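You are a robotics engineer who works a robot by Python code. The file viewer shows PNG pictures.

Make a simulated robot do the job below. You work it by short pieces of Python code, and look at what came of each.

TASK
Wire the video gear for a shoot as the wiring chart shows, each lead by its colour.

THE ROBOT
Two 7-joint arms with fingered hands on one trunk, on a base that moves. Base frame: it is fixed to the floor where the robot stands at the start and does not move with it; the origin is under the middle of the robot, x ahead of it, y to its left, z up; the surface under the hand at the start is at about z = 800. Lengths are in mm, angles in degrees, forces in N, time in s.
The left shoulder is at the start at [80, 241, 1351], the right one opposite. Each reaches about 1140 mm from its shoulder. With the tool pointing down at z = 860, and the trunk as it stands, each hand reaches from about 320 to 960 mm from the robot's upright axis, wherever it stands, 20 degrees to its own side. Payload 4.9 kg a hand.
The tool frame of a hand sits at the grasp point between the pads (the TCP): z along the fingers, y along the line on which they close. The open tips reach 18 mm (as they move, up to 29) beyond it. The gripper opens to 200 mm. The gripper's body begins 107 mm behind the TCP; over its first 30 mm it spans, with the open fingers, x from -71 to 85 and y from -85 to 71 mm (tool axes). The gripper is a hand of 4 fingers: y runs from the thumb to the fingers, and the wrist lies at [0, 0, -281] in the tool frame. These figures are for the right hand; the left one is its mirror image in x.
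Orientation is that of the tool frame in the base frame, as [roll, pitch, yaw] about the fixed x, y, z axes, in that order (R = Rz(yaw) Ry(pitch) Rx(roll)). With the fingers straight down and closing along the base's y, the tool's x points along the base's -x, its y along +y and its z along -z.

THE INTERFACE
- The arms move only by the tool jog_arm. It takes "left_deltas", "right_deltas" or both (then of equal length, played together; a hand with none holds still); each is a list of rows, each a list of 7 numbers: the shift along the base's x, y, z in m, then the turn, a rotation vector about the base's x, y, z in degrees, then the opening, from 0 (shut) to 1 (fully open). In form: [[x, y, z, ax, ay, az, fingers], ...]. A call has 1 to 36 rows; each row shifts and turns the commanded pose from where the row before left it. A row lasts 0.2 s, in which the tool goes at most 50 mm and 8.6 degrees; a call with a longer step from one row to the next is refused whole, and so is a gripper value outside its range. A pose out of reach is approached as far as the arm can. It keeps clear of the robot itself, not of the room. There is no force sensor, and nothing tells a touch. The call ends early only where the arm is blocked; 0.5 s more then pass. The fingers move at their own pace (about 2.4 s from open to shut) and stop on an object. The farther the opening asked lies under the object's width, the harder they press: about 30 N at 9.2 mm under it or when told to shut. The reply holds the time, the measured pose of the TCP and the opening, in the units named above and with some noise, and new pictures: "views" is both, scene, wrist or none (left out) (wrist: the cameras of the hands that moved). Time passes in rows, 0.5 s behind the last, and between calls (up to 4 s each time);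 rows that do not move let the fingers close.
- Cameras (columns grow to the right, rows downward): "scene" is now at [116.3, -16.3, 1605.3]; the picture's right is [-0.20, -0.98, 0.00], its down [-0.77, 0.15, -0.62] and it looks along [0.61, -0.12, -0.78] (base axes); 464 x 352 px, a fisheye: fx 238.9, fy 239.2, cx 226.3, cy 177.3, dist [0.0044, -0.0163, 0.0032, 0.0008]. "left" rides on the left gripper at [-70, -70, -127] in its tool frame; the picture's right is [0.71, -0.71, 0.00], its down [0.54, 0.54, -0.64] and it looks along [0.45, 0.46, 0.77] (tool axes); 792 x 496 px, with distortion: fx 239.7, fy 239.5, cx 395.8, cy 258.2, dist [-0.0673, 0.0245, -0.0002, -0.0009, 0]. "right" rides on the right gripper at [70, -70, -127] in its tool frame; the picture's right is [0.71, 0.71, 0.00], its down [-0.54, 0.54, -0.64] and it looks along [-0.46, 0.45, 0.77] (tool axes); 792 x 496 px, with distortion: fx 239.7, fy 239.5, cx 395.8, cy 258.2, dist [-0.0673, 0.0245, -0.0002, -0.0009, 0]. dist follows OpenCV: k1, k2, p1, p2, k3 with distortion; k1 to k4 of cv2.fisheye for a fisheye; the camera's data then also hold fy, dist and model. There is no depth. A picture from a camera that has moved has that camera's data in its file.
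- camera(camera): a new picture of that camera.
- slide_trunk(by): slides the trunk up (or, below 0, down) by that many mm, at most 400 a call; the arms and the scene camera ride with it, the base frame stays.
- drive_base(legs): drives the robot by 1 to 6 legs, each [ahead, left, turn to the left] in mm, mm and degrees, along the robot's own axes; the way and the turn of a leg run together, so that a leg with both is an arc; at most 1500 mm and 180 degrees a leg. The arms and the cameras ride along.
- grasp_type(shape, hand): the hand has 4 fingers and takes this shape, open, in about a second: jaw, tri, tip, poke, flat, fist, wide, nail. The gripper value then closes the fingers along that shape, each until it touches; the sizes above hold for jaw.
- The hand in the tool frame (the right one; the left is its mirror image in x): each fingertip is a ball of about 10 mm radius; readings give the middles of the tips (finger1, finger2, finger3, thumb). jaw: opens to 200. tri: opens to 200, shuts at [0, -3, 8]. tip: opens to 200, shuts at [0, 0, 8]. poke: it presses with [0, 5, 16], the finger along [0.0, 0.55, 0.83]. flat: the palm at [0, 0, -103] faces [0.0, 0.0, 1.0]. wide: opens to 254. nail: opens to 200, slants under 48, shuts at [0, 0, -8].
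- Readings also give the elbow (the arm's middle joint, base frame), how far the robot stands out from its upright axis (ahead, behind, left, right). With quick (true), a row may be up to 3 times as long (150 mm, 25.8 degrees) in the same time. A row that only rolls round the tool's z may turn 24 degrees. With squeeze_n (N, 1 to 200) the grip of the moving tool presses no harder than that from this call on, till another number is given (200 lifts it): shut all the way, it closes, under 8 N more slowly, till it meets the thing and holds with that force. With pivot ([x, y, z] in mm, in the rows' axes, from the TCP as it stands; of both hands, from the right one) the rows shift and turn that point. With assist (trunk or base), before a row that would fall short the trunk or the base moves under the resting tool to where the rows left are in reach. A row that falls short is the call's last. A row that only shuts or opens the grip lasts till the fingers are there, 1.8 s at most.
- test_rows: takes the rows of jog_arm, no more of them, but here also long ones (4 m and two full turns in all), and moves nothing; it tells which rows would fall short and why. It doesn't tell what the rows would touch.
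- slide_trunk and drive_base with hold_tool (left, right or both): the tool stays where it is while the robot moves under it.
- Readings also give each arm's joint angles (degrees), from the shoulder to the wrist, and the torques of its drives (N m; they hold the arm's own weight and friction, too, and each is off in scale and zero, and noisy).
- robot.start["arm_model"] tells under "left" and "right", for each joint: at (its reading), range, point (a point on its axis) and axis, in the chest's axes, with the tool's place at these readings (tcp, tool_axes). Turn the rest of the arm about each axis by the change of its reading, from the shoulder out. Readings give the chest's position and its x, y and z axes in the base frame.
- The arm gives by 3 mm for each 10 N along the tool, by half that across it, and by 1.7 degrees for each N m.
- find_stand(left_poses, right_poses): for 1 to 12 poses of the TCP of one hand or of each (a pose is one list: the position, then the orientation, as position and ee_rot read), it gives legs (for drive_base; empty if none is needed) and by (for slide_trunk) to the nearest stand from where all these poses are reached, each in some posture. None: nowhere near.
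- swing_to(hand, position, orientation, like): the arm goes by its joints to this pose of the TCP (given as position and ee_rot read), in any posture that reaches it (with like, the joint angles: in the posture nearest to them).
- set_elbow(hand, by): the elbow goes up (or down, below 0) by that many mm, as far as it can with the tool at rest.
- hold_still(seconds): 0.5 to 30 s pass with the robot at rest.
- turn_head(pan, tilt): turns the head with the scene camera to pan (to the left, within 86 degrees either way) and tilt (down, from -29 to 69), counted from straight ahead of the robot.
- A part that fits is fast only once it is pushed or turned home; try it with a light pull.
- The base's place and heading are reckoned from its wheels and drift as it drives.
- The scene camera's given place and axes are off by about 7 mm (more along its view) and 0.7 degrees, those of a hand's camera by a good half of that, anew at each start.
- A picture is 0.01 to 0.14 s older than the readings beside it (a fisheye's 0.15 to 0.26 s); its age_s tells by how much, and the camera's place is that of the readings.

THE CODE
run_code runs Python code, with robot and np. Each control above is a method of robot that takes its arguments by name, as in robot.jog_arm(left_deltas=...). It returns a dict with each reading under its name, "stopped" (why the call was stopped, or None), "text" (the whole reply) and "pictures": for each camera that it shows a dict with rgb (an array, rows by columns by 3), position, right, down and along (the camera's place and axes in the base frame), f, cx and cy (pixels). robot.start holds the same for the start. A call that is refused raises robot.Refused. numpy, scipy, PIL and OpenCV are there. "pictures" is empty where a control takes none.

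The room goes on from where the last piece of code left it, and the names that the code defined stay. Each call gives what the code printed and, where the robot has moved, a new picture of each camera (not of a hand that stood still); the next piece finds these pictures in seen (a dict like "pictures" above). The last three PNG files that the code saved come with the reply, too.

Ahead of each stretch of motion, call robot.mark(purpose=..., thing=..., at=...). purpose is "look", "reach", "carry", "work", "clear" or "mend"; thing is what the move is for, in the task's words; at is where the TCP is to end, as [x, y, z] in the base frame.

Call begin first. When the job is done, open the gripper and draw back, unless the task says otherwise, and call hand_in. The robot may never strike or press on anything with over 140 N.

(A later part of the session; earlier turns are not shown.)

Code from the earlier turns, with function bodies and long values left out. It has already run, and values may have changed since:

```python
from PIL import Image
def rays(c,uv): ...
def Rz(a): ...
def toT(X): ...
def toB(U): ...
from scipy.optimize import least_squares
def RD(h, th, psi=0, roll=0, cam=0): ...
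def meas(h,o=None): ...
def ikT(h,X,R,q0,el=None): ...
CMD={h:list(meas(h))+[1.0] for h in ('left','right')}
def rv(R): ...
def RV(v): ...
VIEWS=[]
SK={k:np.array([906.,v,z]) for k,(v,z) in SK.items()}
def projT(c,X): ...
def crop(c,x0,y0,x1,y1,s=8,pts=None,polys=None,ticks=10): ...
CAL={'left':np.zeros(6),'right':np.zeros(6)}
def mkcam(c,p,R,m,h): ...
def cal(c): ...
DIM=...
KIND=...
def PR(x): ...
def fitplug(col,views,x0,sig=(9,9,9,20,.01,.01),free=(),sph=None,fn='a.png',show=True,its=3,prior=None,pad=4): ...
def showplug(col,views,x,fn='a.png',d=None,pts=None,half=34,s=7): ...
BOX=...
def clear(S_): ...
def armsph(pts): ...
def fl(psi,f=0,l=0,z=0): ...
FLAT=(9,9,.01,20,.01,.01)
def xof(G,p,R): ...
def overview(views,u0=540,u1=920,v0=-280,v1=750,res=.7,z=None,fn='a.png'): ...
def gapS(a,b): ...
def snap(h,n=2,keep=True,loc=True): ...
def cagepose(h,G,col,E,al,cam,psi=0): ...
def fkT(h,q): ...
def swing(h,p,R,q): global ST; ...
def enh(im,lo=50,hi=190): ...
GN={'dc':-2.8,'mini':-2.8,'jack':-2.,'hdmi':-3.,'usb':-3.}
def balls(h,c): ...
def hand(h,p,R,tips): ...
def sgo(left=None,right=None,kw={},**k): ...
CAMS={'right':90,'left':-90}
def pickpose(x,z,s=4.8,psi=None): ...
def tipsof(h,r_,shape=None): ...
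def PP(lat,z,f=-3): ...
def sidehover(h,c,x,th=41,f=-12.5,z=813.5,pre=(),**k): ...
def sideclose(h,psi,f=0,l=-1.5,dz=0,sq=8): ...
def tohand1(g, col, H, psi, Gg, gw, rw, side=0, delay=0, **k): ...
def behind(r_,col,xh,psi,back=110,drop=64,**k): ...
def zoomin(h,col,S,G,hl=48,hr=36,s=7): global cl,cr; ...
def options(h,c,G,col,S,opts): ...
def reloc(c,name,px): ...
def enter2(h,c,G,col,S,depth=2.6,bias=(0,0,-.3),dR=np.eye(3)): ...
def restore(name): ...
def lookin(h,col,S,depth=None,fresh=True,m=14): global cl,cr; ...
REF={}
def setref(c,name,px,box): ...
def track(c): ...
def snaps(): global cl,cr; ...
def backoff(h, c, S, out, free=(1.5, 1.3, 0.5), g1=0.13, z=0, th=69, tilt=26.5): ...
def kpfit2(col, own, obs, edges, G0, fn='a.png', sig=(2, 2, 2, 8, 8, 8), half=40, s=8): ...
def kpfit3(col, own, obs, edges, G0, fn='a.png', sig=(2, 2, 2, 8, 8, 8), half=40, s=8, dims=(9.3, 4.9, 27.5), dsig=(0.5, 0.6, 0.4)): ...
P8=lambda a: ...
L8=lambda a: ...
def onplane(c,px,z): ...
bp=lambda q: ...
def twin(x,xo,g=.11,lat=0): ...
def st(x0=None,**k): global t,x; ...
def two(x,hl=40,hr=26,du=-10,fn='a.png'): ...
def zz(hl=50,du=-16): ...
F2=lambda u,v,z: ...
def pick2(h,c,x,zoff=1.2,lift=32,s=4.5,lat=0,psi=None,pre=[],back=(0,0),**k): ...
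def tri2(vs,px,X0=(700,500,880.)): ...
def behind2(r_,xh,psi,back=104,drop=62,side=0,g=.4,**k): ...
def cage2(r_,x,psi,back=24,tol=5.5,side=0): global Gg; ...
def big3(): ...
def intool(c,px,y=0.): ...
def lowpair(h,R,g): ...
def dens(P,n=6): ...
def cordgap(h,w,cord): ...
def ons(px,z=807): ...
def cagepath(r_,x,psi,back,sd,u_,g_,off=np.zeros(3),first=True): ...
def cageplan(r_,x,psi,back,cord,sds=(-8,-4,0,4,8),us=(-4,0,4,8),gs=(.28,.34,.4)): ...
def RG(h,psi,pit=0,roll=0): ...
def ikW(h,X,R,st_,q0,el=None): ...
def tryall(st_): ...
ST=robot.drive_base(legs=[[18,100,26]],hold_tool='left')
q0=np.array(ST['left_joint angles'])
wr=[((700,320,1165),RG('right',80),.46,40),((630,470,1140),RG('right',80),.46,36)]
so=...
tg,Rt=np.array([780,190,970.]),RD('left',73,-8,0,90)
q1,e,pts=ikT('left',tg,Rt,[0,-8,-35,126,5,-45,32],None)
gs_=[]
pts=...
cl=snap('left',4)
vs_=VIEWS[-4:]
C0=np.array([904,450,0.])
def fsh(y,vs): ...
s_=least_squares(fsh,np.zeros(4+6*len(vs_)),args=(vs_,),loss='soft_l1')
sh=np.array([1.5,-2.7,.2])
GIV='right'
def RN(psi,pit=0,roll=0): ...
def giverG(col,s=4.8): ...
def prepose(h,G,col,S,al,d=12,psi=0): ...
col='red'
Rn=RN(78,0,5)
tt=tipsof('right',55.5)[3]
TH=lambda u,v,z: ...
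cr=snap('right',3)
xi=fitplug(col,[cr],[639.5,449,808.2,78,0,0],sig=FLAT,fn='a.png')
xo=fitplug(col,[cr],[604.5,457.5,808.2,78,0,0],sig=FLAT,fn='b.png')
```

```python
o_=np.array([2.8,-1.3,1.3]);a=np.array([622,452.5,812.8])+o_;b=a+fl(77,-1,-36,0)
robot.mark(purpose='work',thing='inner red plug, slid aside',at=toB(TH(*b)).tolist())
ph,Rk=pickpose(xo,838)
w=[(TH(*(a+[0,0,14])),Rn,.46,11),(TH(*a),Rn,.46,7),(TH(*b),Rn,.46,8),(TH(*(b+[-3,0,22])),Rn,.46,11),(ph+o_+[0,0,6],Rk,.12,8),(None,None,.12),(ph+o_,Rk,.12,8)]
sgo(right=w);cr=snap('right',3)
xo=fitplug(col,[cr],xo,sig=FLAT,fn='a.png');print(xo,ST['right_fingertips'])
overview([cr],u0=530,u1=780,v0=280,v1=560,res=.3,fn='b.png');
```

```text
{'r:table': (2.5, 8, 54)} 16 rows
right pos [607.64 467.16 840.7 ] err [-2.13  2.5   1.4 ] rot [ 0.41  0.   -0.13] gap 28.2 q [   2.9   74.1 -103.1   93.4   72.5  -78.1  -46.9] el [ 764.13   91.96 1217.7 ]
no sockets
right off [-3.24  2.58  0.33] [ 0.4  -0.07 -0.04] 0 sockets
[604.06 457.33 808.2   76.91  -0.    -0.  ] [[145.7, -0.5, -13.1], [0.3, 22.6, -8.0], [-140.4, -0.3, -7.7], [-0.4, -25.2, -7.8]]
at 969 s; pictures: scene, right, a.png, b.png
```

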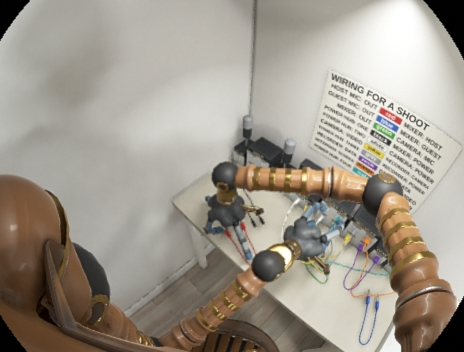

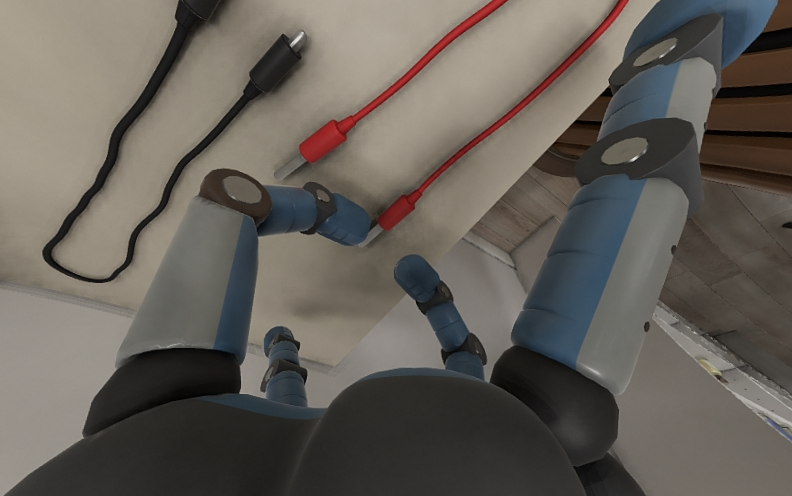

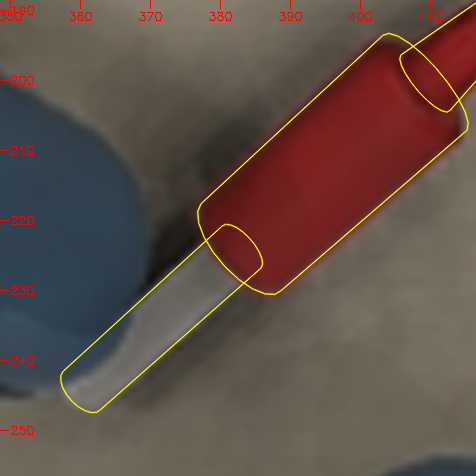

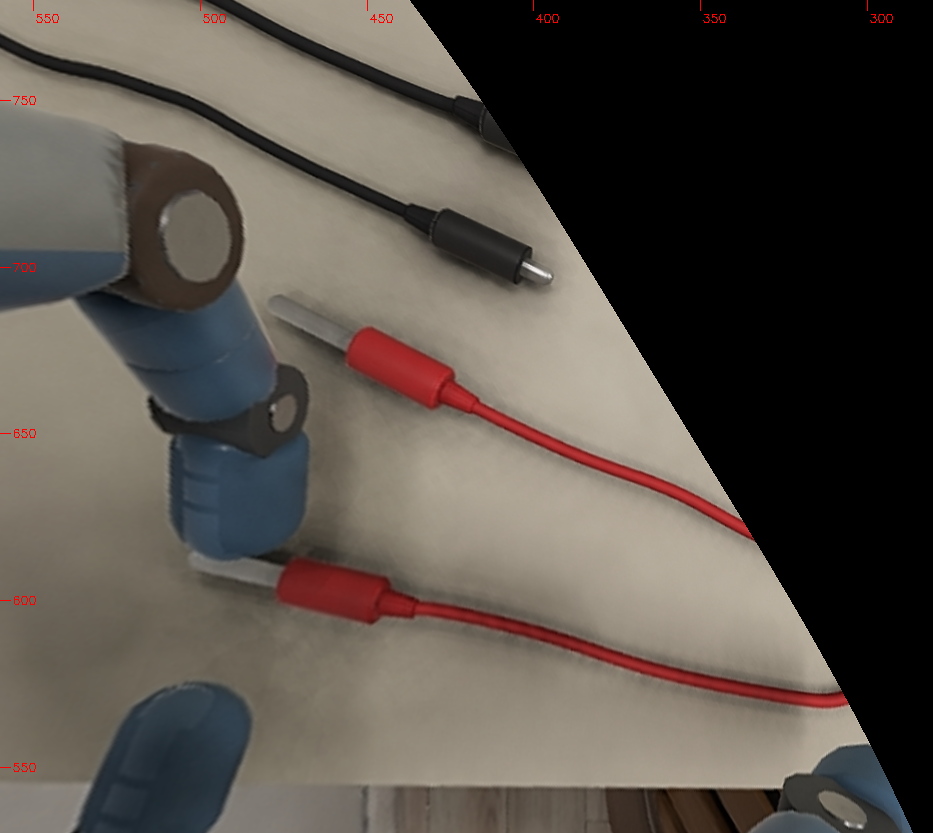

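```python
def plugS(col,x):
    d=DIM[KIND[col]];a=PR(x)[:,0];return np.array([[*(x[:3]+a*t),d['W']/2] for t in np.linspace(-11,11,7)]+[[*(x[:3]+a*t),d['tw']/2] for t in np.arange(16,14+d['tl'],3)]+[[*(x[:3]+a*t),3.5] for t in (-17,-21,-25)])
xi=fitplug(col,[cr],[670,440,808.2,65,0,0],sig=FLAT,show=False);print(xi)
for ps in (77,84,86):
    pk,Rk=pickpose(xo,801.7,5,ps);print(ps,gapS(hand('right',pk,Rk,tipsof('right',23)),plugS(col,xi))[0],(pk+tipsof('right',23)@Rk.T).round().tolist())
gp=pick2('right',cr,xo,zoff=.8,s=5.3,psi=84)
cr=snap('right');Gg=giverG(col,5.3);showplug(col,[cr],xof(Gg,*cr['tcp']),fn='b.png',half=45,s=10)
```

```text
[669.17 438.04 808.2   62.52  -0.     0.  ]
77 6.0 [[573.0, 325.0, 813.0], [584.0, 471.0, 810.0], [639.0, 607.0, 813.0], [628.0, 461.0, 810.0]]
84 7.8 [[591.0, 322.0, 813.0], [583.0, 468.0, 810.0], [621.0, 610.0, 813.0], [629.0, 464.0, 810.0]]
86 8.6 [[596.0, 321.0, 813.0], [583.0, 468.0, 810.0], [616.0, 611.0, 813.0], [629.0, 464.0, 810.0]]
{'r:table': (-2.7, 4, 54)} 5 rows
gap 11.4 [[123.2, 0.3, 3.4], [-0.4, 14.3, -8.9], [-126.8, -0.8, 0.6], [-0.3, -14.2, -9.2]]
no sockets
right off [-3.2   1.58 -1.76] [-0.06 -0.02 -0.07] 0 sockets
at 973 s; pictures: scene, right, b.png
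```

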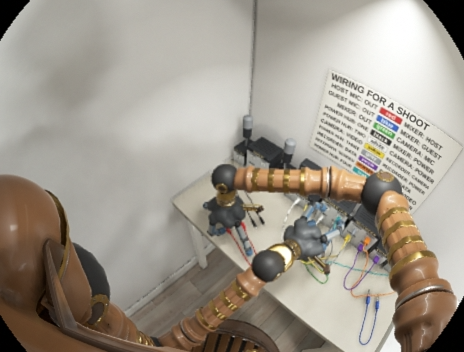

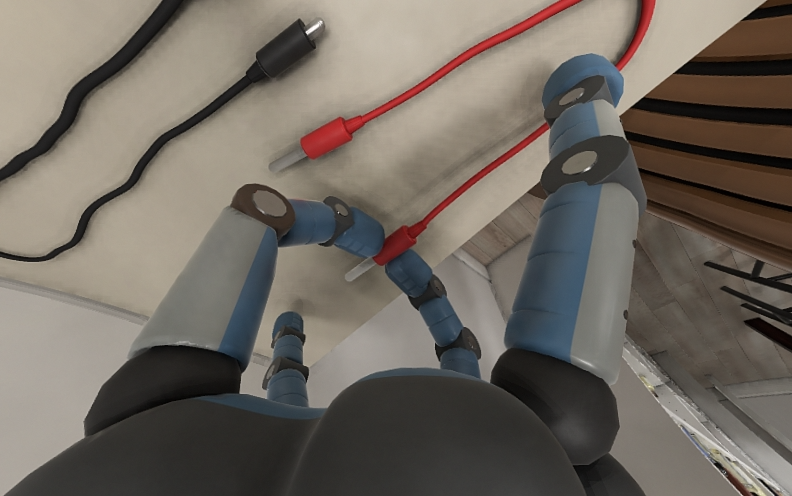

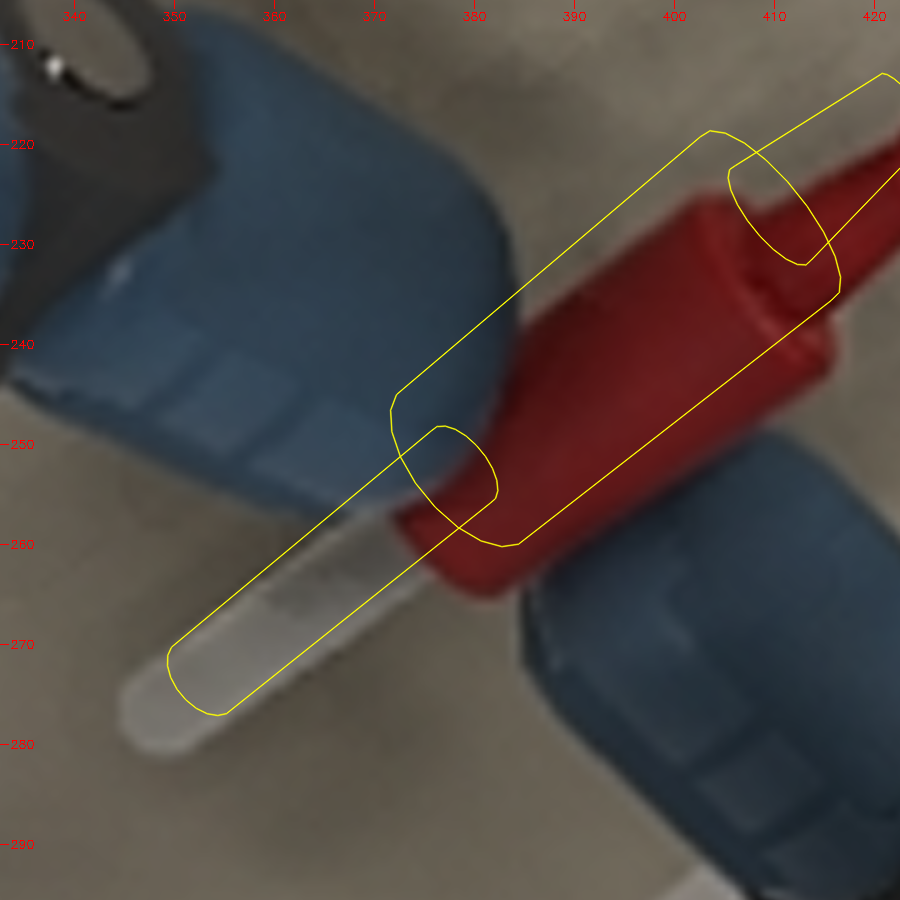

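```python
Gg=(np.array([7.5,0,-6.]),giverG(col)[1]);p=CMD['right'][0]
wr=[(p+[2,-4,50],RN(82,2),0,16),((618,455,1000),RN(74,10),0,24),((630,465,1130),RN(58,18),0,24),((660,500,1225),RN(36,22),0,22),((690,550,1235),RN(15,22),0,16,5)]
robot.mark(purpose='carry',thing='red lead, lifted clear',at=toB(np.array([690,550,1235.])).tolist())
sgo(right=wr,kw=dict(squeeze_n=8),v=True);cr=snap('right');cl=snap('left');cs=snap('scene');big3()
```

```text
{} 25 rows
right [  -7.   71. -103.   88.   60. -115.  -55.    0.] [ 11.  88. -63. 114.  73. -79.   5.   1.]
right pos [ 687.14  550.86 1235.7 ] err [-2.86  0.86  0.7 ] rot [-0.18 -0.05  0.03] gap 10.4 q [  -4.4  102.3  -84.5   88.4   80.4 -100.8   11. ] el [ 746.54  143.55 1447.7 ]
right off [-3.18  0.94 -0.97] [-0.18  0.    0.06] 6 sockets
left off [-0.17 -0.51 -0.27] [-0.22  0.08 -0.24] 6 sockets
at 979 s; pictures: scene, right, a.png, b.png, c.png
```

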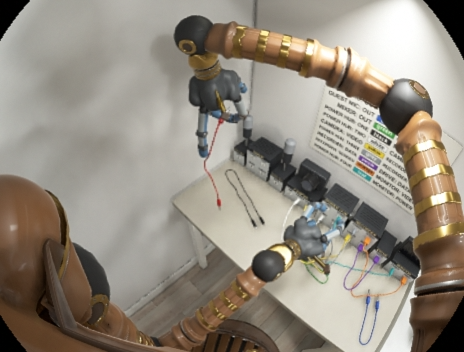

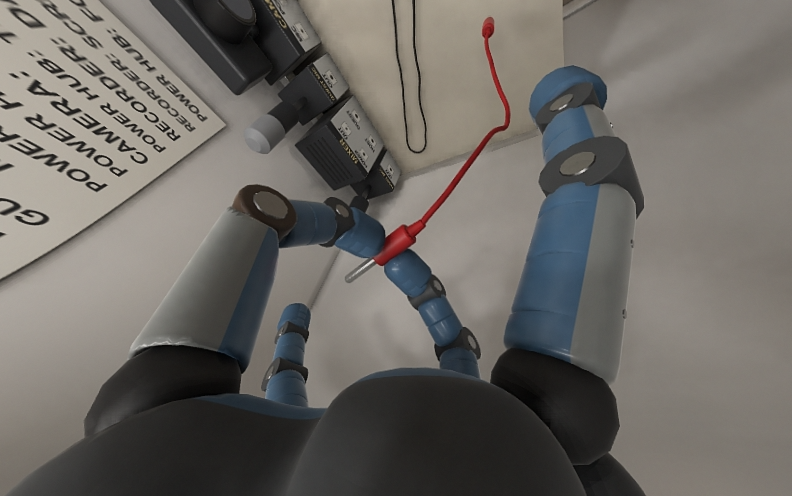

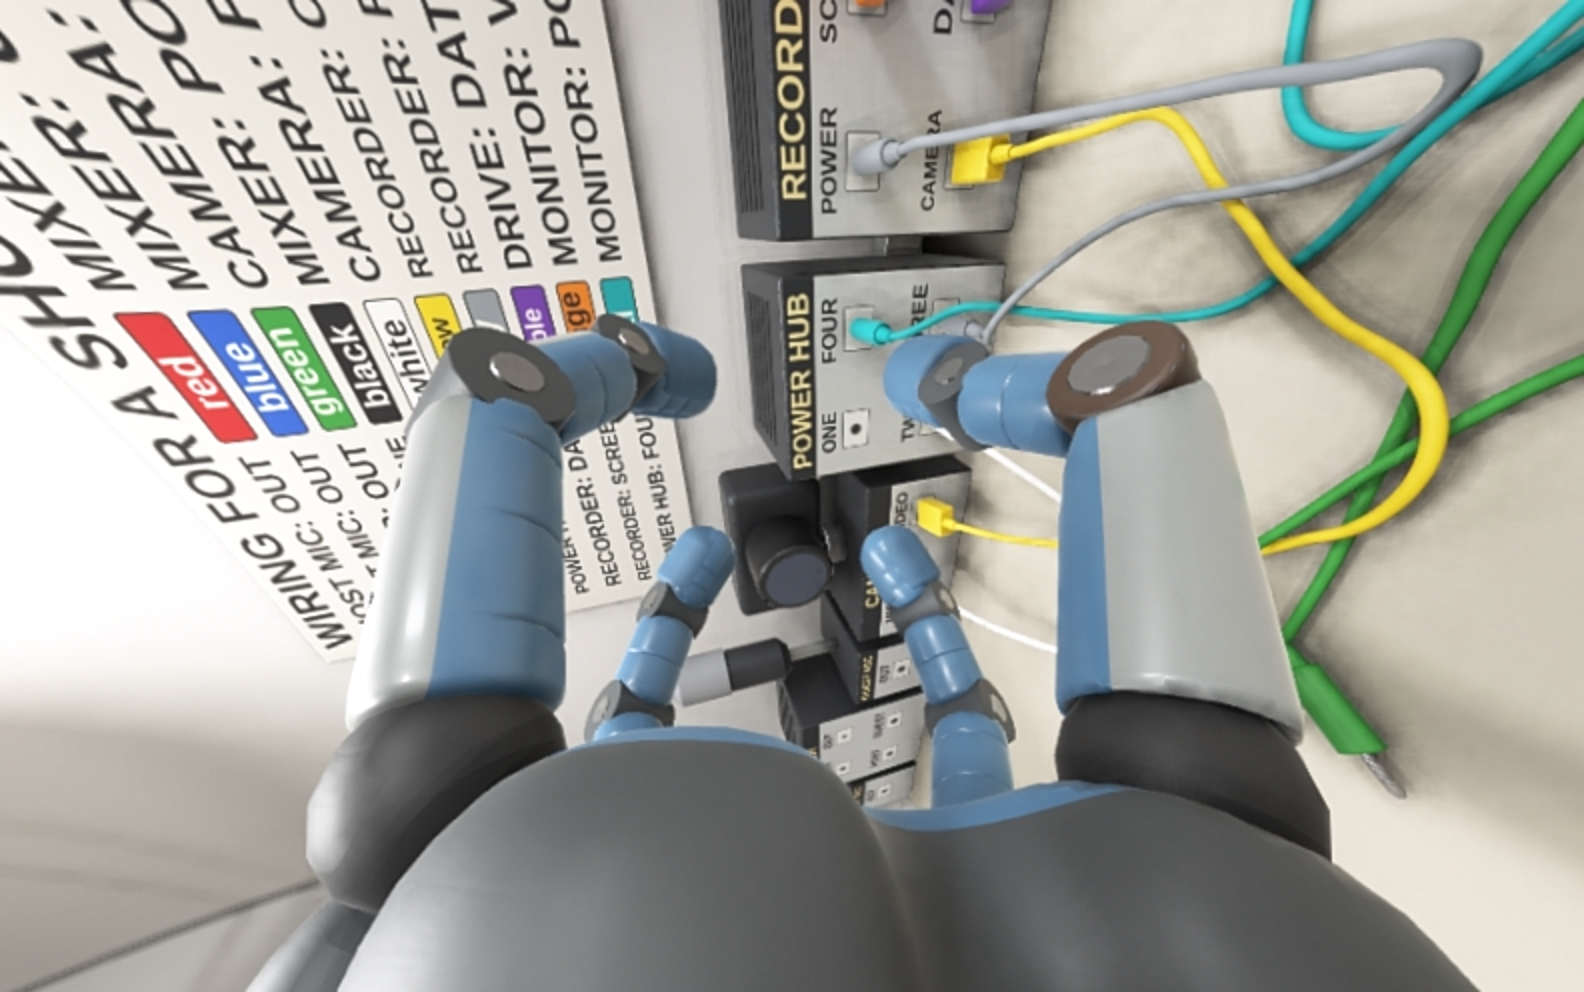

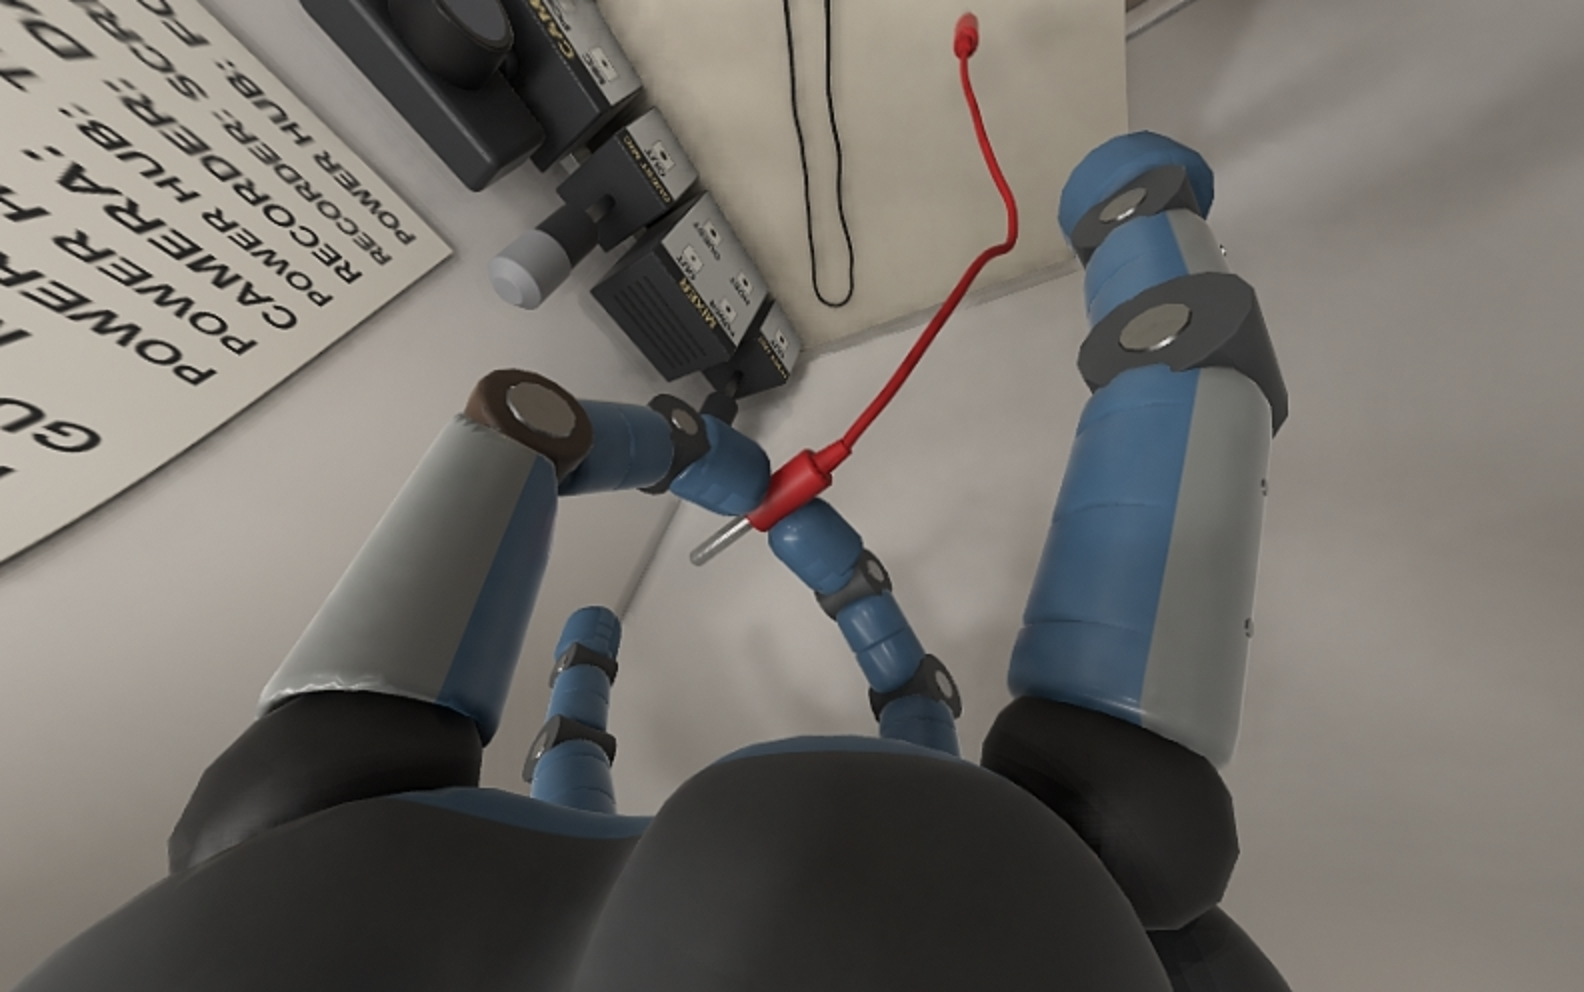

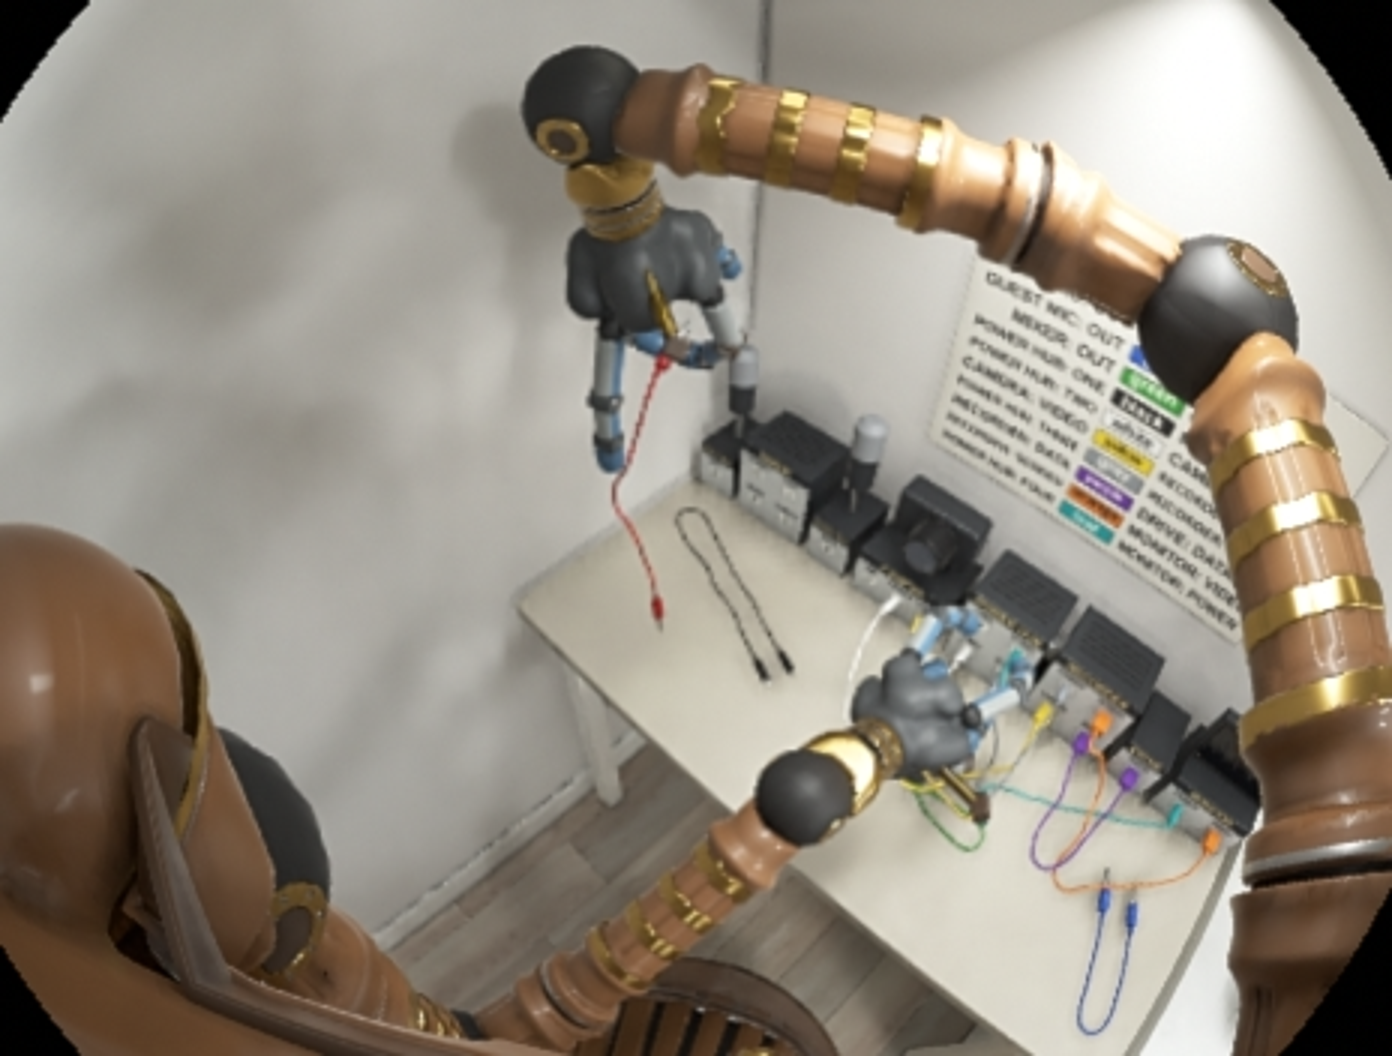

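```python
X,r_=tri2([cs,cr],[(219.3,202.7),(483,18.5)],(620,520,880));print(X,r_,X-cr['tcp'][0])
Image.fromarray(enh(crop(cal(cr),285,150,445,330,6),60,170)).save('a.png')
Image.fromarray(enh(crop(cs,160,0,290,220,5),80,220)).save('b.png')
def rayT(c,px):
    cc=c if c['h']=='scene' else cal(c);d=toT(rays(cc,np.array([px],float)))[0];return toT(cc['position']),d/np.linalg.norm(d)
for c,px in ((cr,(312,305)),(cr,(335,262)),(cs,(255.5,5)),(cs,(253.5,60)),(cs,(251.5,100))):
    o_,d_=rayT(c,px);print(c['h'],[(o_+d_*(u_-o_[0])/d_[0]).round().tolist() for u_ in (1000,1010,1020)])
```

```text
[627.52 512.13 936.7 ] [0.61 0.01 0.19 0.07] [ -59.3   -38.81 -297.33]
right [[1000.0, 722.0, 1190.0], [1010.0, 728.0, 1187.0], [1020.0, 735.0, 1184.0]]
right [[1000.0, 726.0, 1083.0], [1010.0, 732.0, 1077.0], [1020.0, 739.0, 1071.0]]
scene [[1000.0, 712.0, 1505.0], [1010.0, 720.0, 1504.0], [1020.0, 728.0, 1502.0]]
scene [[1000.0, 708.0, 1287.0], [1010.0, 716.0, 1282.0], [1020.0, 724.0, 1278.0]]
scene [[1000.0, 705.0, 1107.0], [1010.0, 713.0, 1100.0], [1020.0, 721.0, 1093.0]]
at 979 s; pictures: a.png, b.png
```

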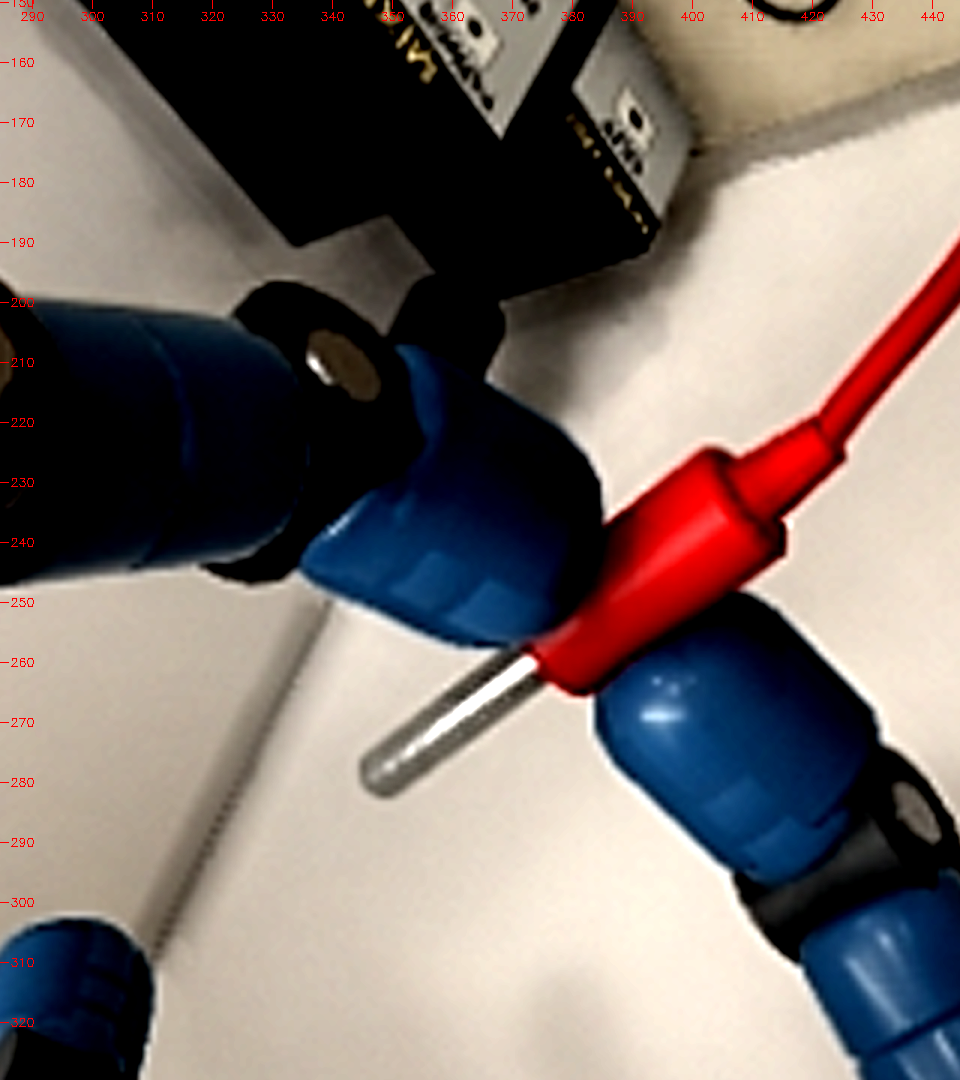

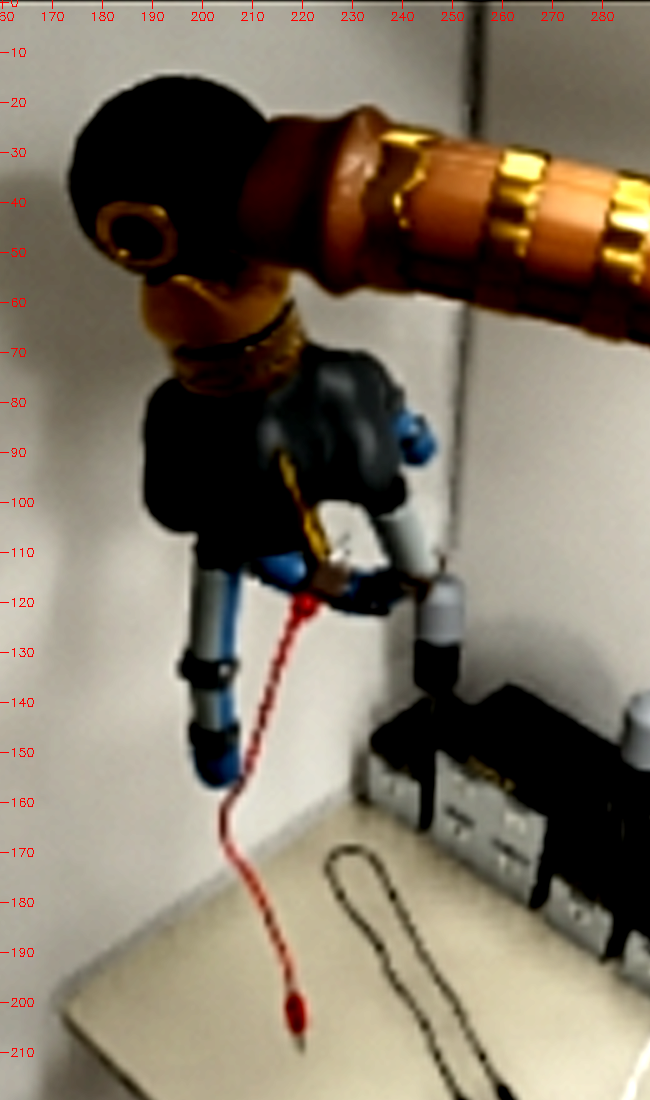

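```python
Image.fromarray(np.hstack([enh(crop(cal(cl),145,310,185,350,14,ticks=5),120,255),enh(crop(cal(cr),205,107,245,147,14,ticks=5),60,200)])).save('a.png')
print(tri2([cl,cr],[(346,302),(225.5,126.5)],(1010,430,1020)))
Image.fromarray(np.hstack([enh(crop(cal(cl),325,282,365,322,14,ticks=5),120,255),enh(crop(cal(cr),205,107,245,147,14,ticks=5),60,200)])).save('b.png')
for px in ((309.5,308),(323,281),(338.5,250.5)):
    o_,d_=rayT(cr,px);print([(o_+d_*(u_-o_[0])/d_[0]).round(1).tolist() for u_ in (1010,1020,1030,1040)])
```

```text
(array([1015.26,  425.93, 1016.03]), array([-1.61, -1.11,  1.44, -0.44]))
[[1010.0, 726.3, 1194.8], [1020.0, 732.7, 1191.7], [1030.0, 739.0, 1188.6], [1040.0, 745.4, 1185.5]]
[[1010.0, 726.4, 1131.2], [1020.0, 732.7, 1126.5], [1030.0, 739.1, 1121.9], [1040.0, 745.4, 1117.3]]
[[1010.0, 726.7, 1047.7], [1020.0, 733.1, 1041.1], [1030.0, 739.4, 1034.5], [1040.0, 745.8, 1027.9]]
at 979 s; pictures: a.png, b.png
```

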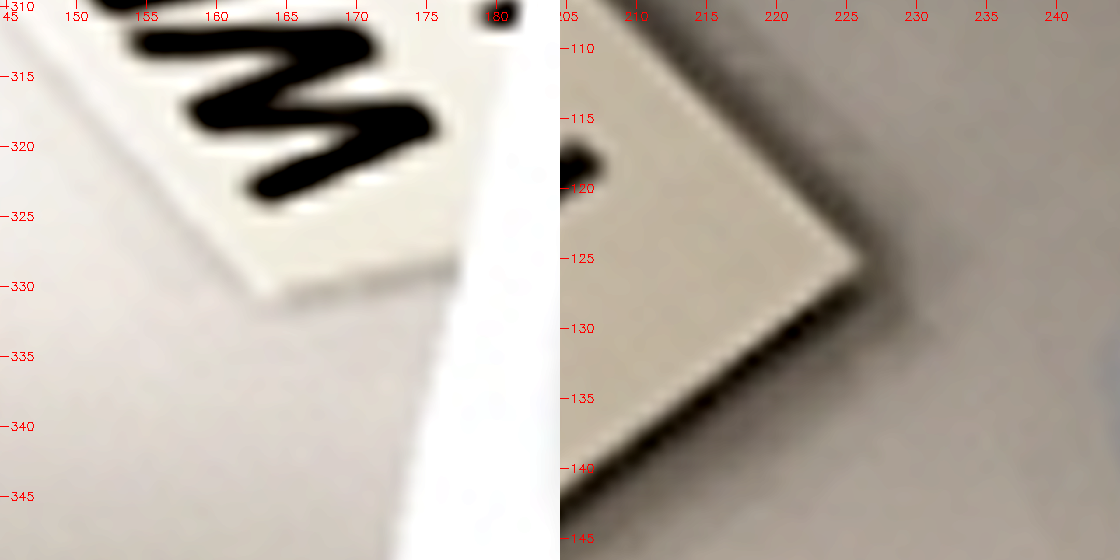

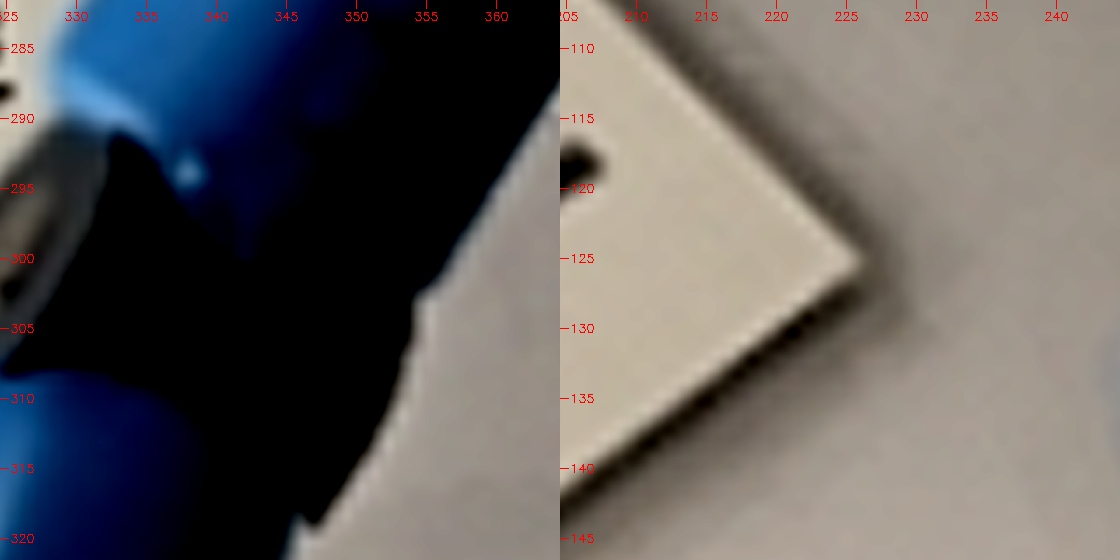

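```python
def xplan(a,b):
    (o1,d1),(o2,d2)=a,b;t_=np.linalg.solve(np.c_[d1[:2],-d2[:2]],(o2-o1)[:2]);return o1+d1*t_[0],o2+d2*t_[1]
print(xplan(rayT(cl,(163.5,330.7)),rayT(cr,(226,125.5))))
print(xplan(rayT(cr,(323,281)),rayT(cs,(253.5,60))))
Image.fromarray(enh(crop(cal(cl),300,340,420,400,10,ticks=10),100,230)).save('a.png')
vv=VIEWS[-5];print(vv['h'],vv['tcp'][0]);Image.fromarray(enh(crop(cal(vv),0,230,400,400,4,ticks=20),50,170)).save('b.png')
print([onplane(cr,px,801.6).round(1) for px in ((402,175.5),(443,161),(530,130))],[onplane(cr,px,801.6).round(1) for px in ((404,181),(443,168),(530,137))])
```

```text
(array([1037.77,  422.72, 1338.76]), array([1037.77,  422.72, 1000.19]))
(array([1073.84,  766.95, 1101.63]), array([1073.84,  766.95, 1252.99]))
right [565.05 466.4  860.26]
[array([912.4, 733.6]), array([794.1, 733.9]), array([605.4, 732.3])] [array([916.1, 751. ]), array([801.7, 751.5]), array([607.6, 746.8])]
at 979 s; pictures: a.png, b.png
```

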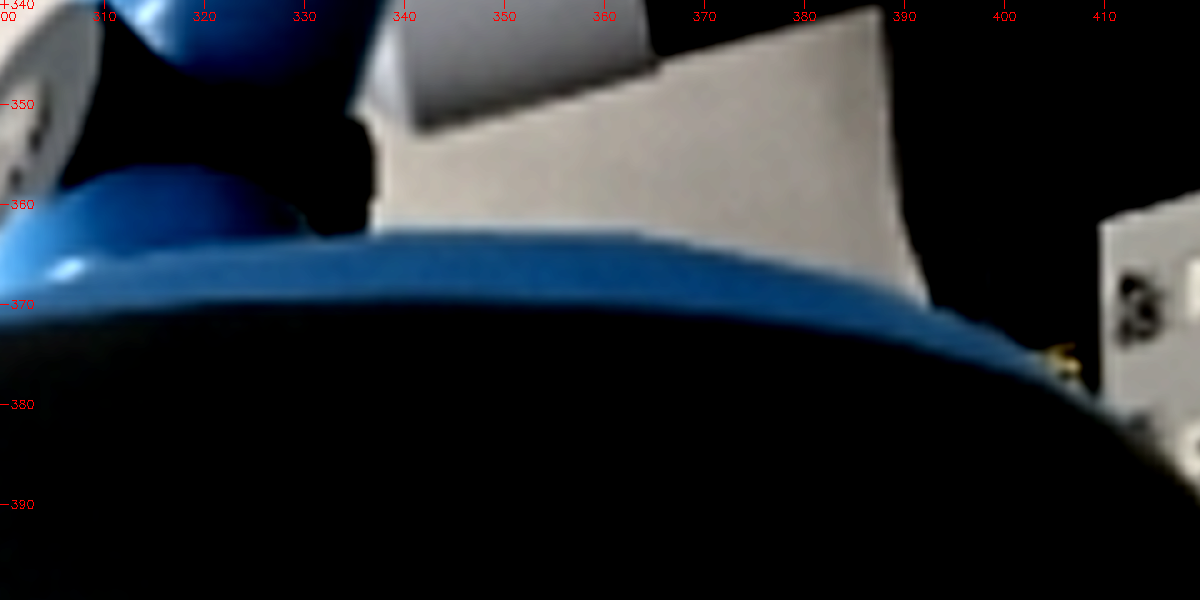

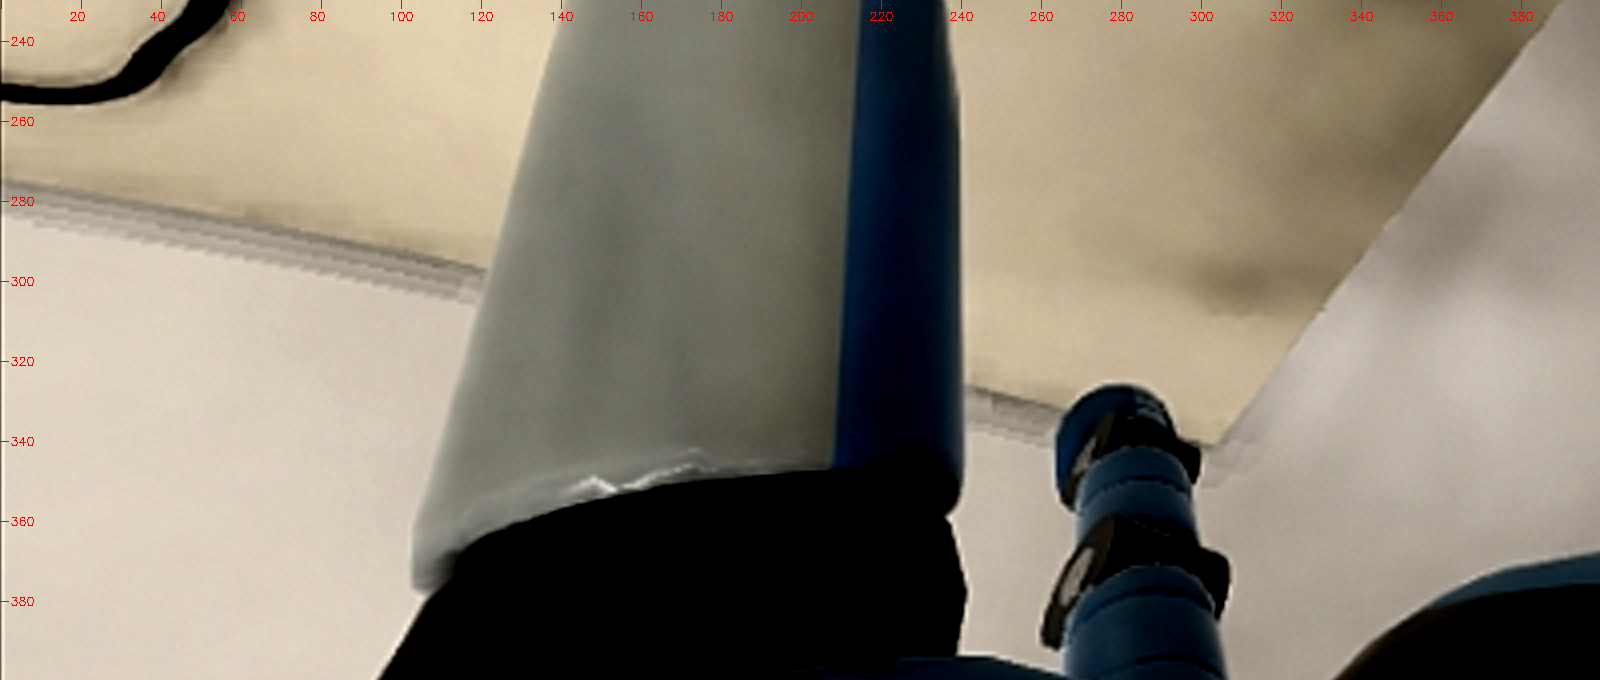

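```python
H=np.array([776,575,1012.]);psi=8
gw=[((668,594,1185),RN(12,22),0,16),((664,599,1146),RN(11,22),0,10),((684,596,1122),RN(10,17),0,10,4),((725,588,1085),RN(9,5),0,16,5),((760,580,1052),RN(8,-6),0,16,5)]
rw=[((705,340,968),RD('left',75,2,0,90),.4,32,5)]
xh=tohand1('right',col,H,psi,Gg,gw,rw,side=-80,delay=14,hands=10);print(xh,ST['left_joint angles'],toT(ST['left_elbow']),ST['right_joint angles'])
showplug(col,[cr,cl],xh,'a.png',half=40,s=8)
Image.fromarray(enh(crop(cal(cr),330,60,560,300,5),10,200)).save('b.png')
Image.fromarray(enh(crop(cal(cl),280,170,700,400,3),10,230)).save('c.png')
```

```text
{'r:mixer': (20.5, 25, 36)} 26 rows
left off [0.51 1.9  1.66] [-0.19  0.2  -0.06] 7 sockets
right off [-2.53  1.69 -1.21] [-0.09 -0.29  0.2 ] 5 sockets
8.4
[ 773.44  576.69 1010.76    8.16  -14.73   -0.14] [-4.6, -26.5, 4.6, 136.0, 28.6, -37.1, 19.4] [ 27.51 274.95 933.7 ] [-11.2, 81.8, -81.8, 41.7, 92.1, -94.3, -20.0]
at 990 s; pictures: scene, right, left, a.png, b.png, c.png
```

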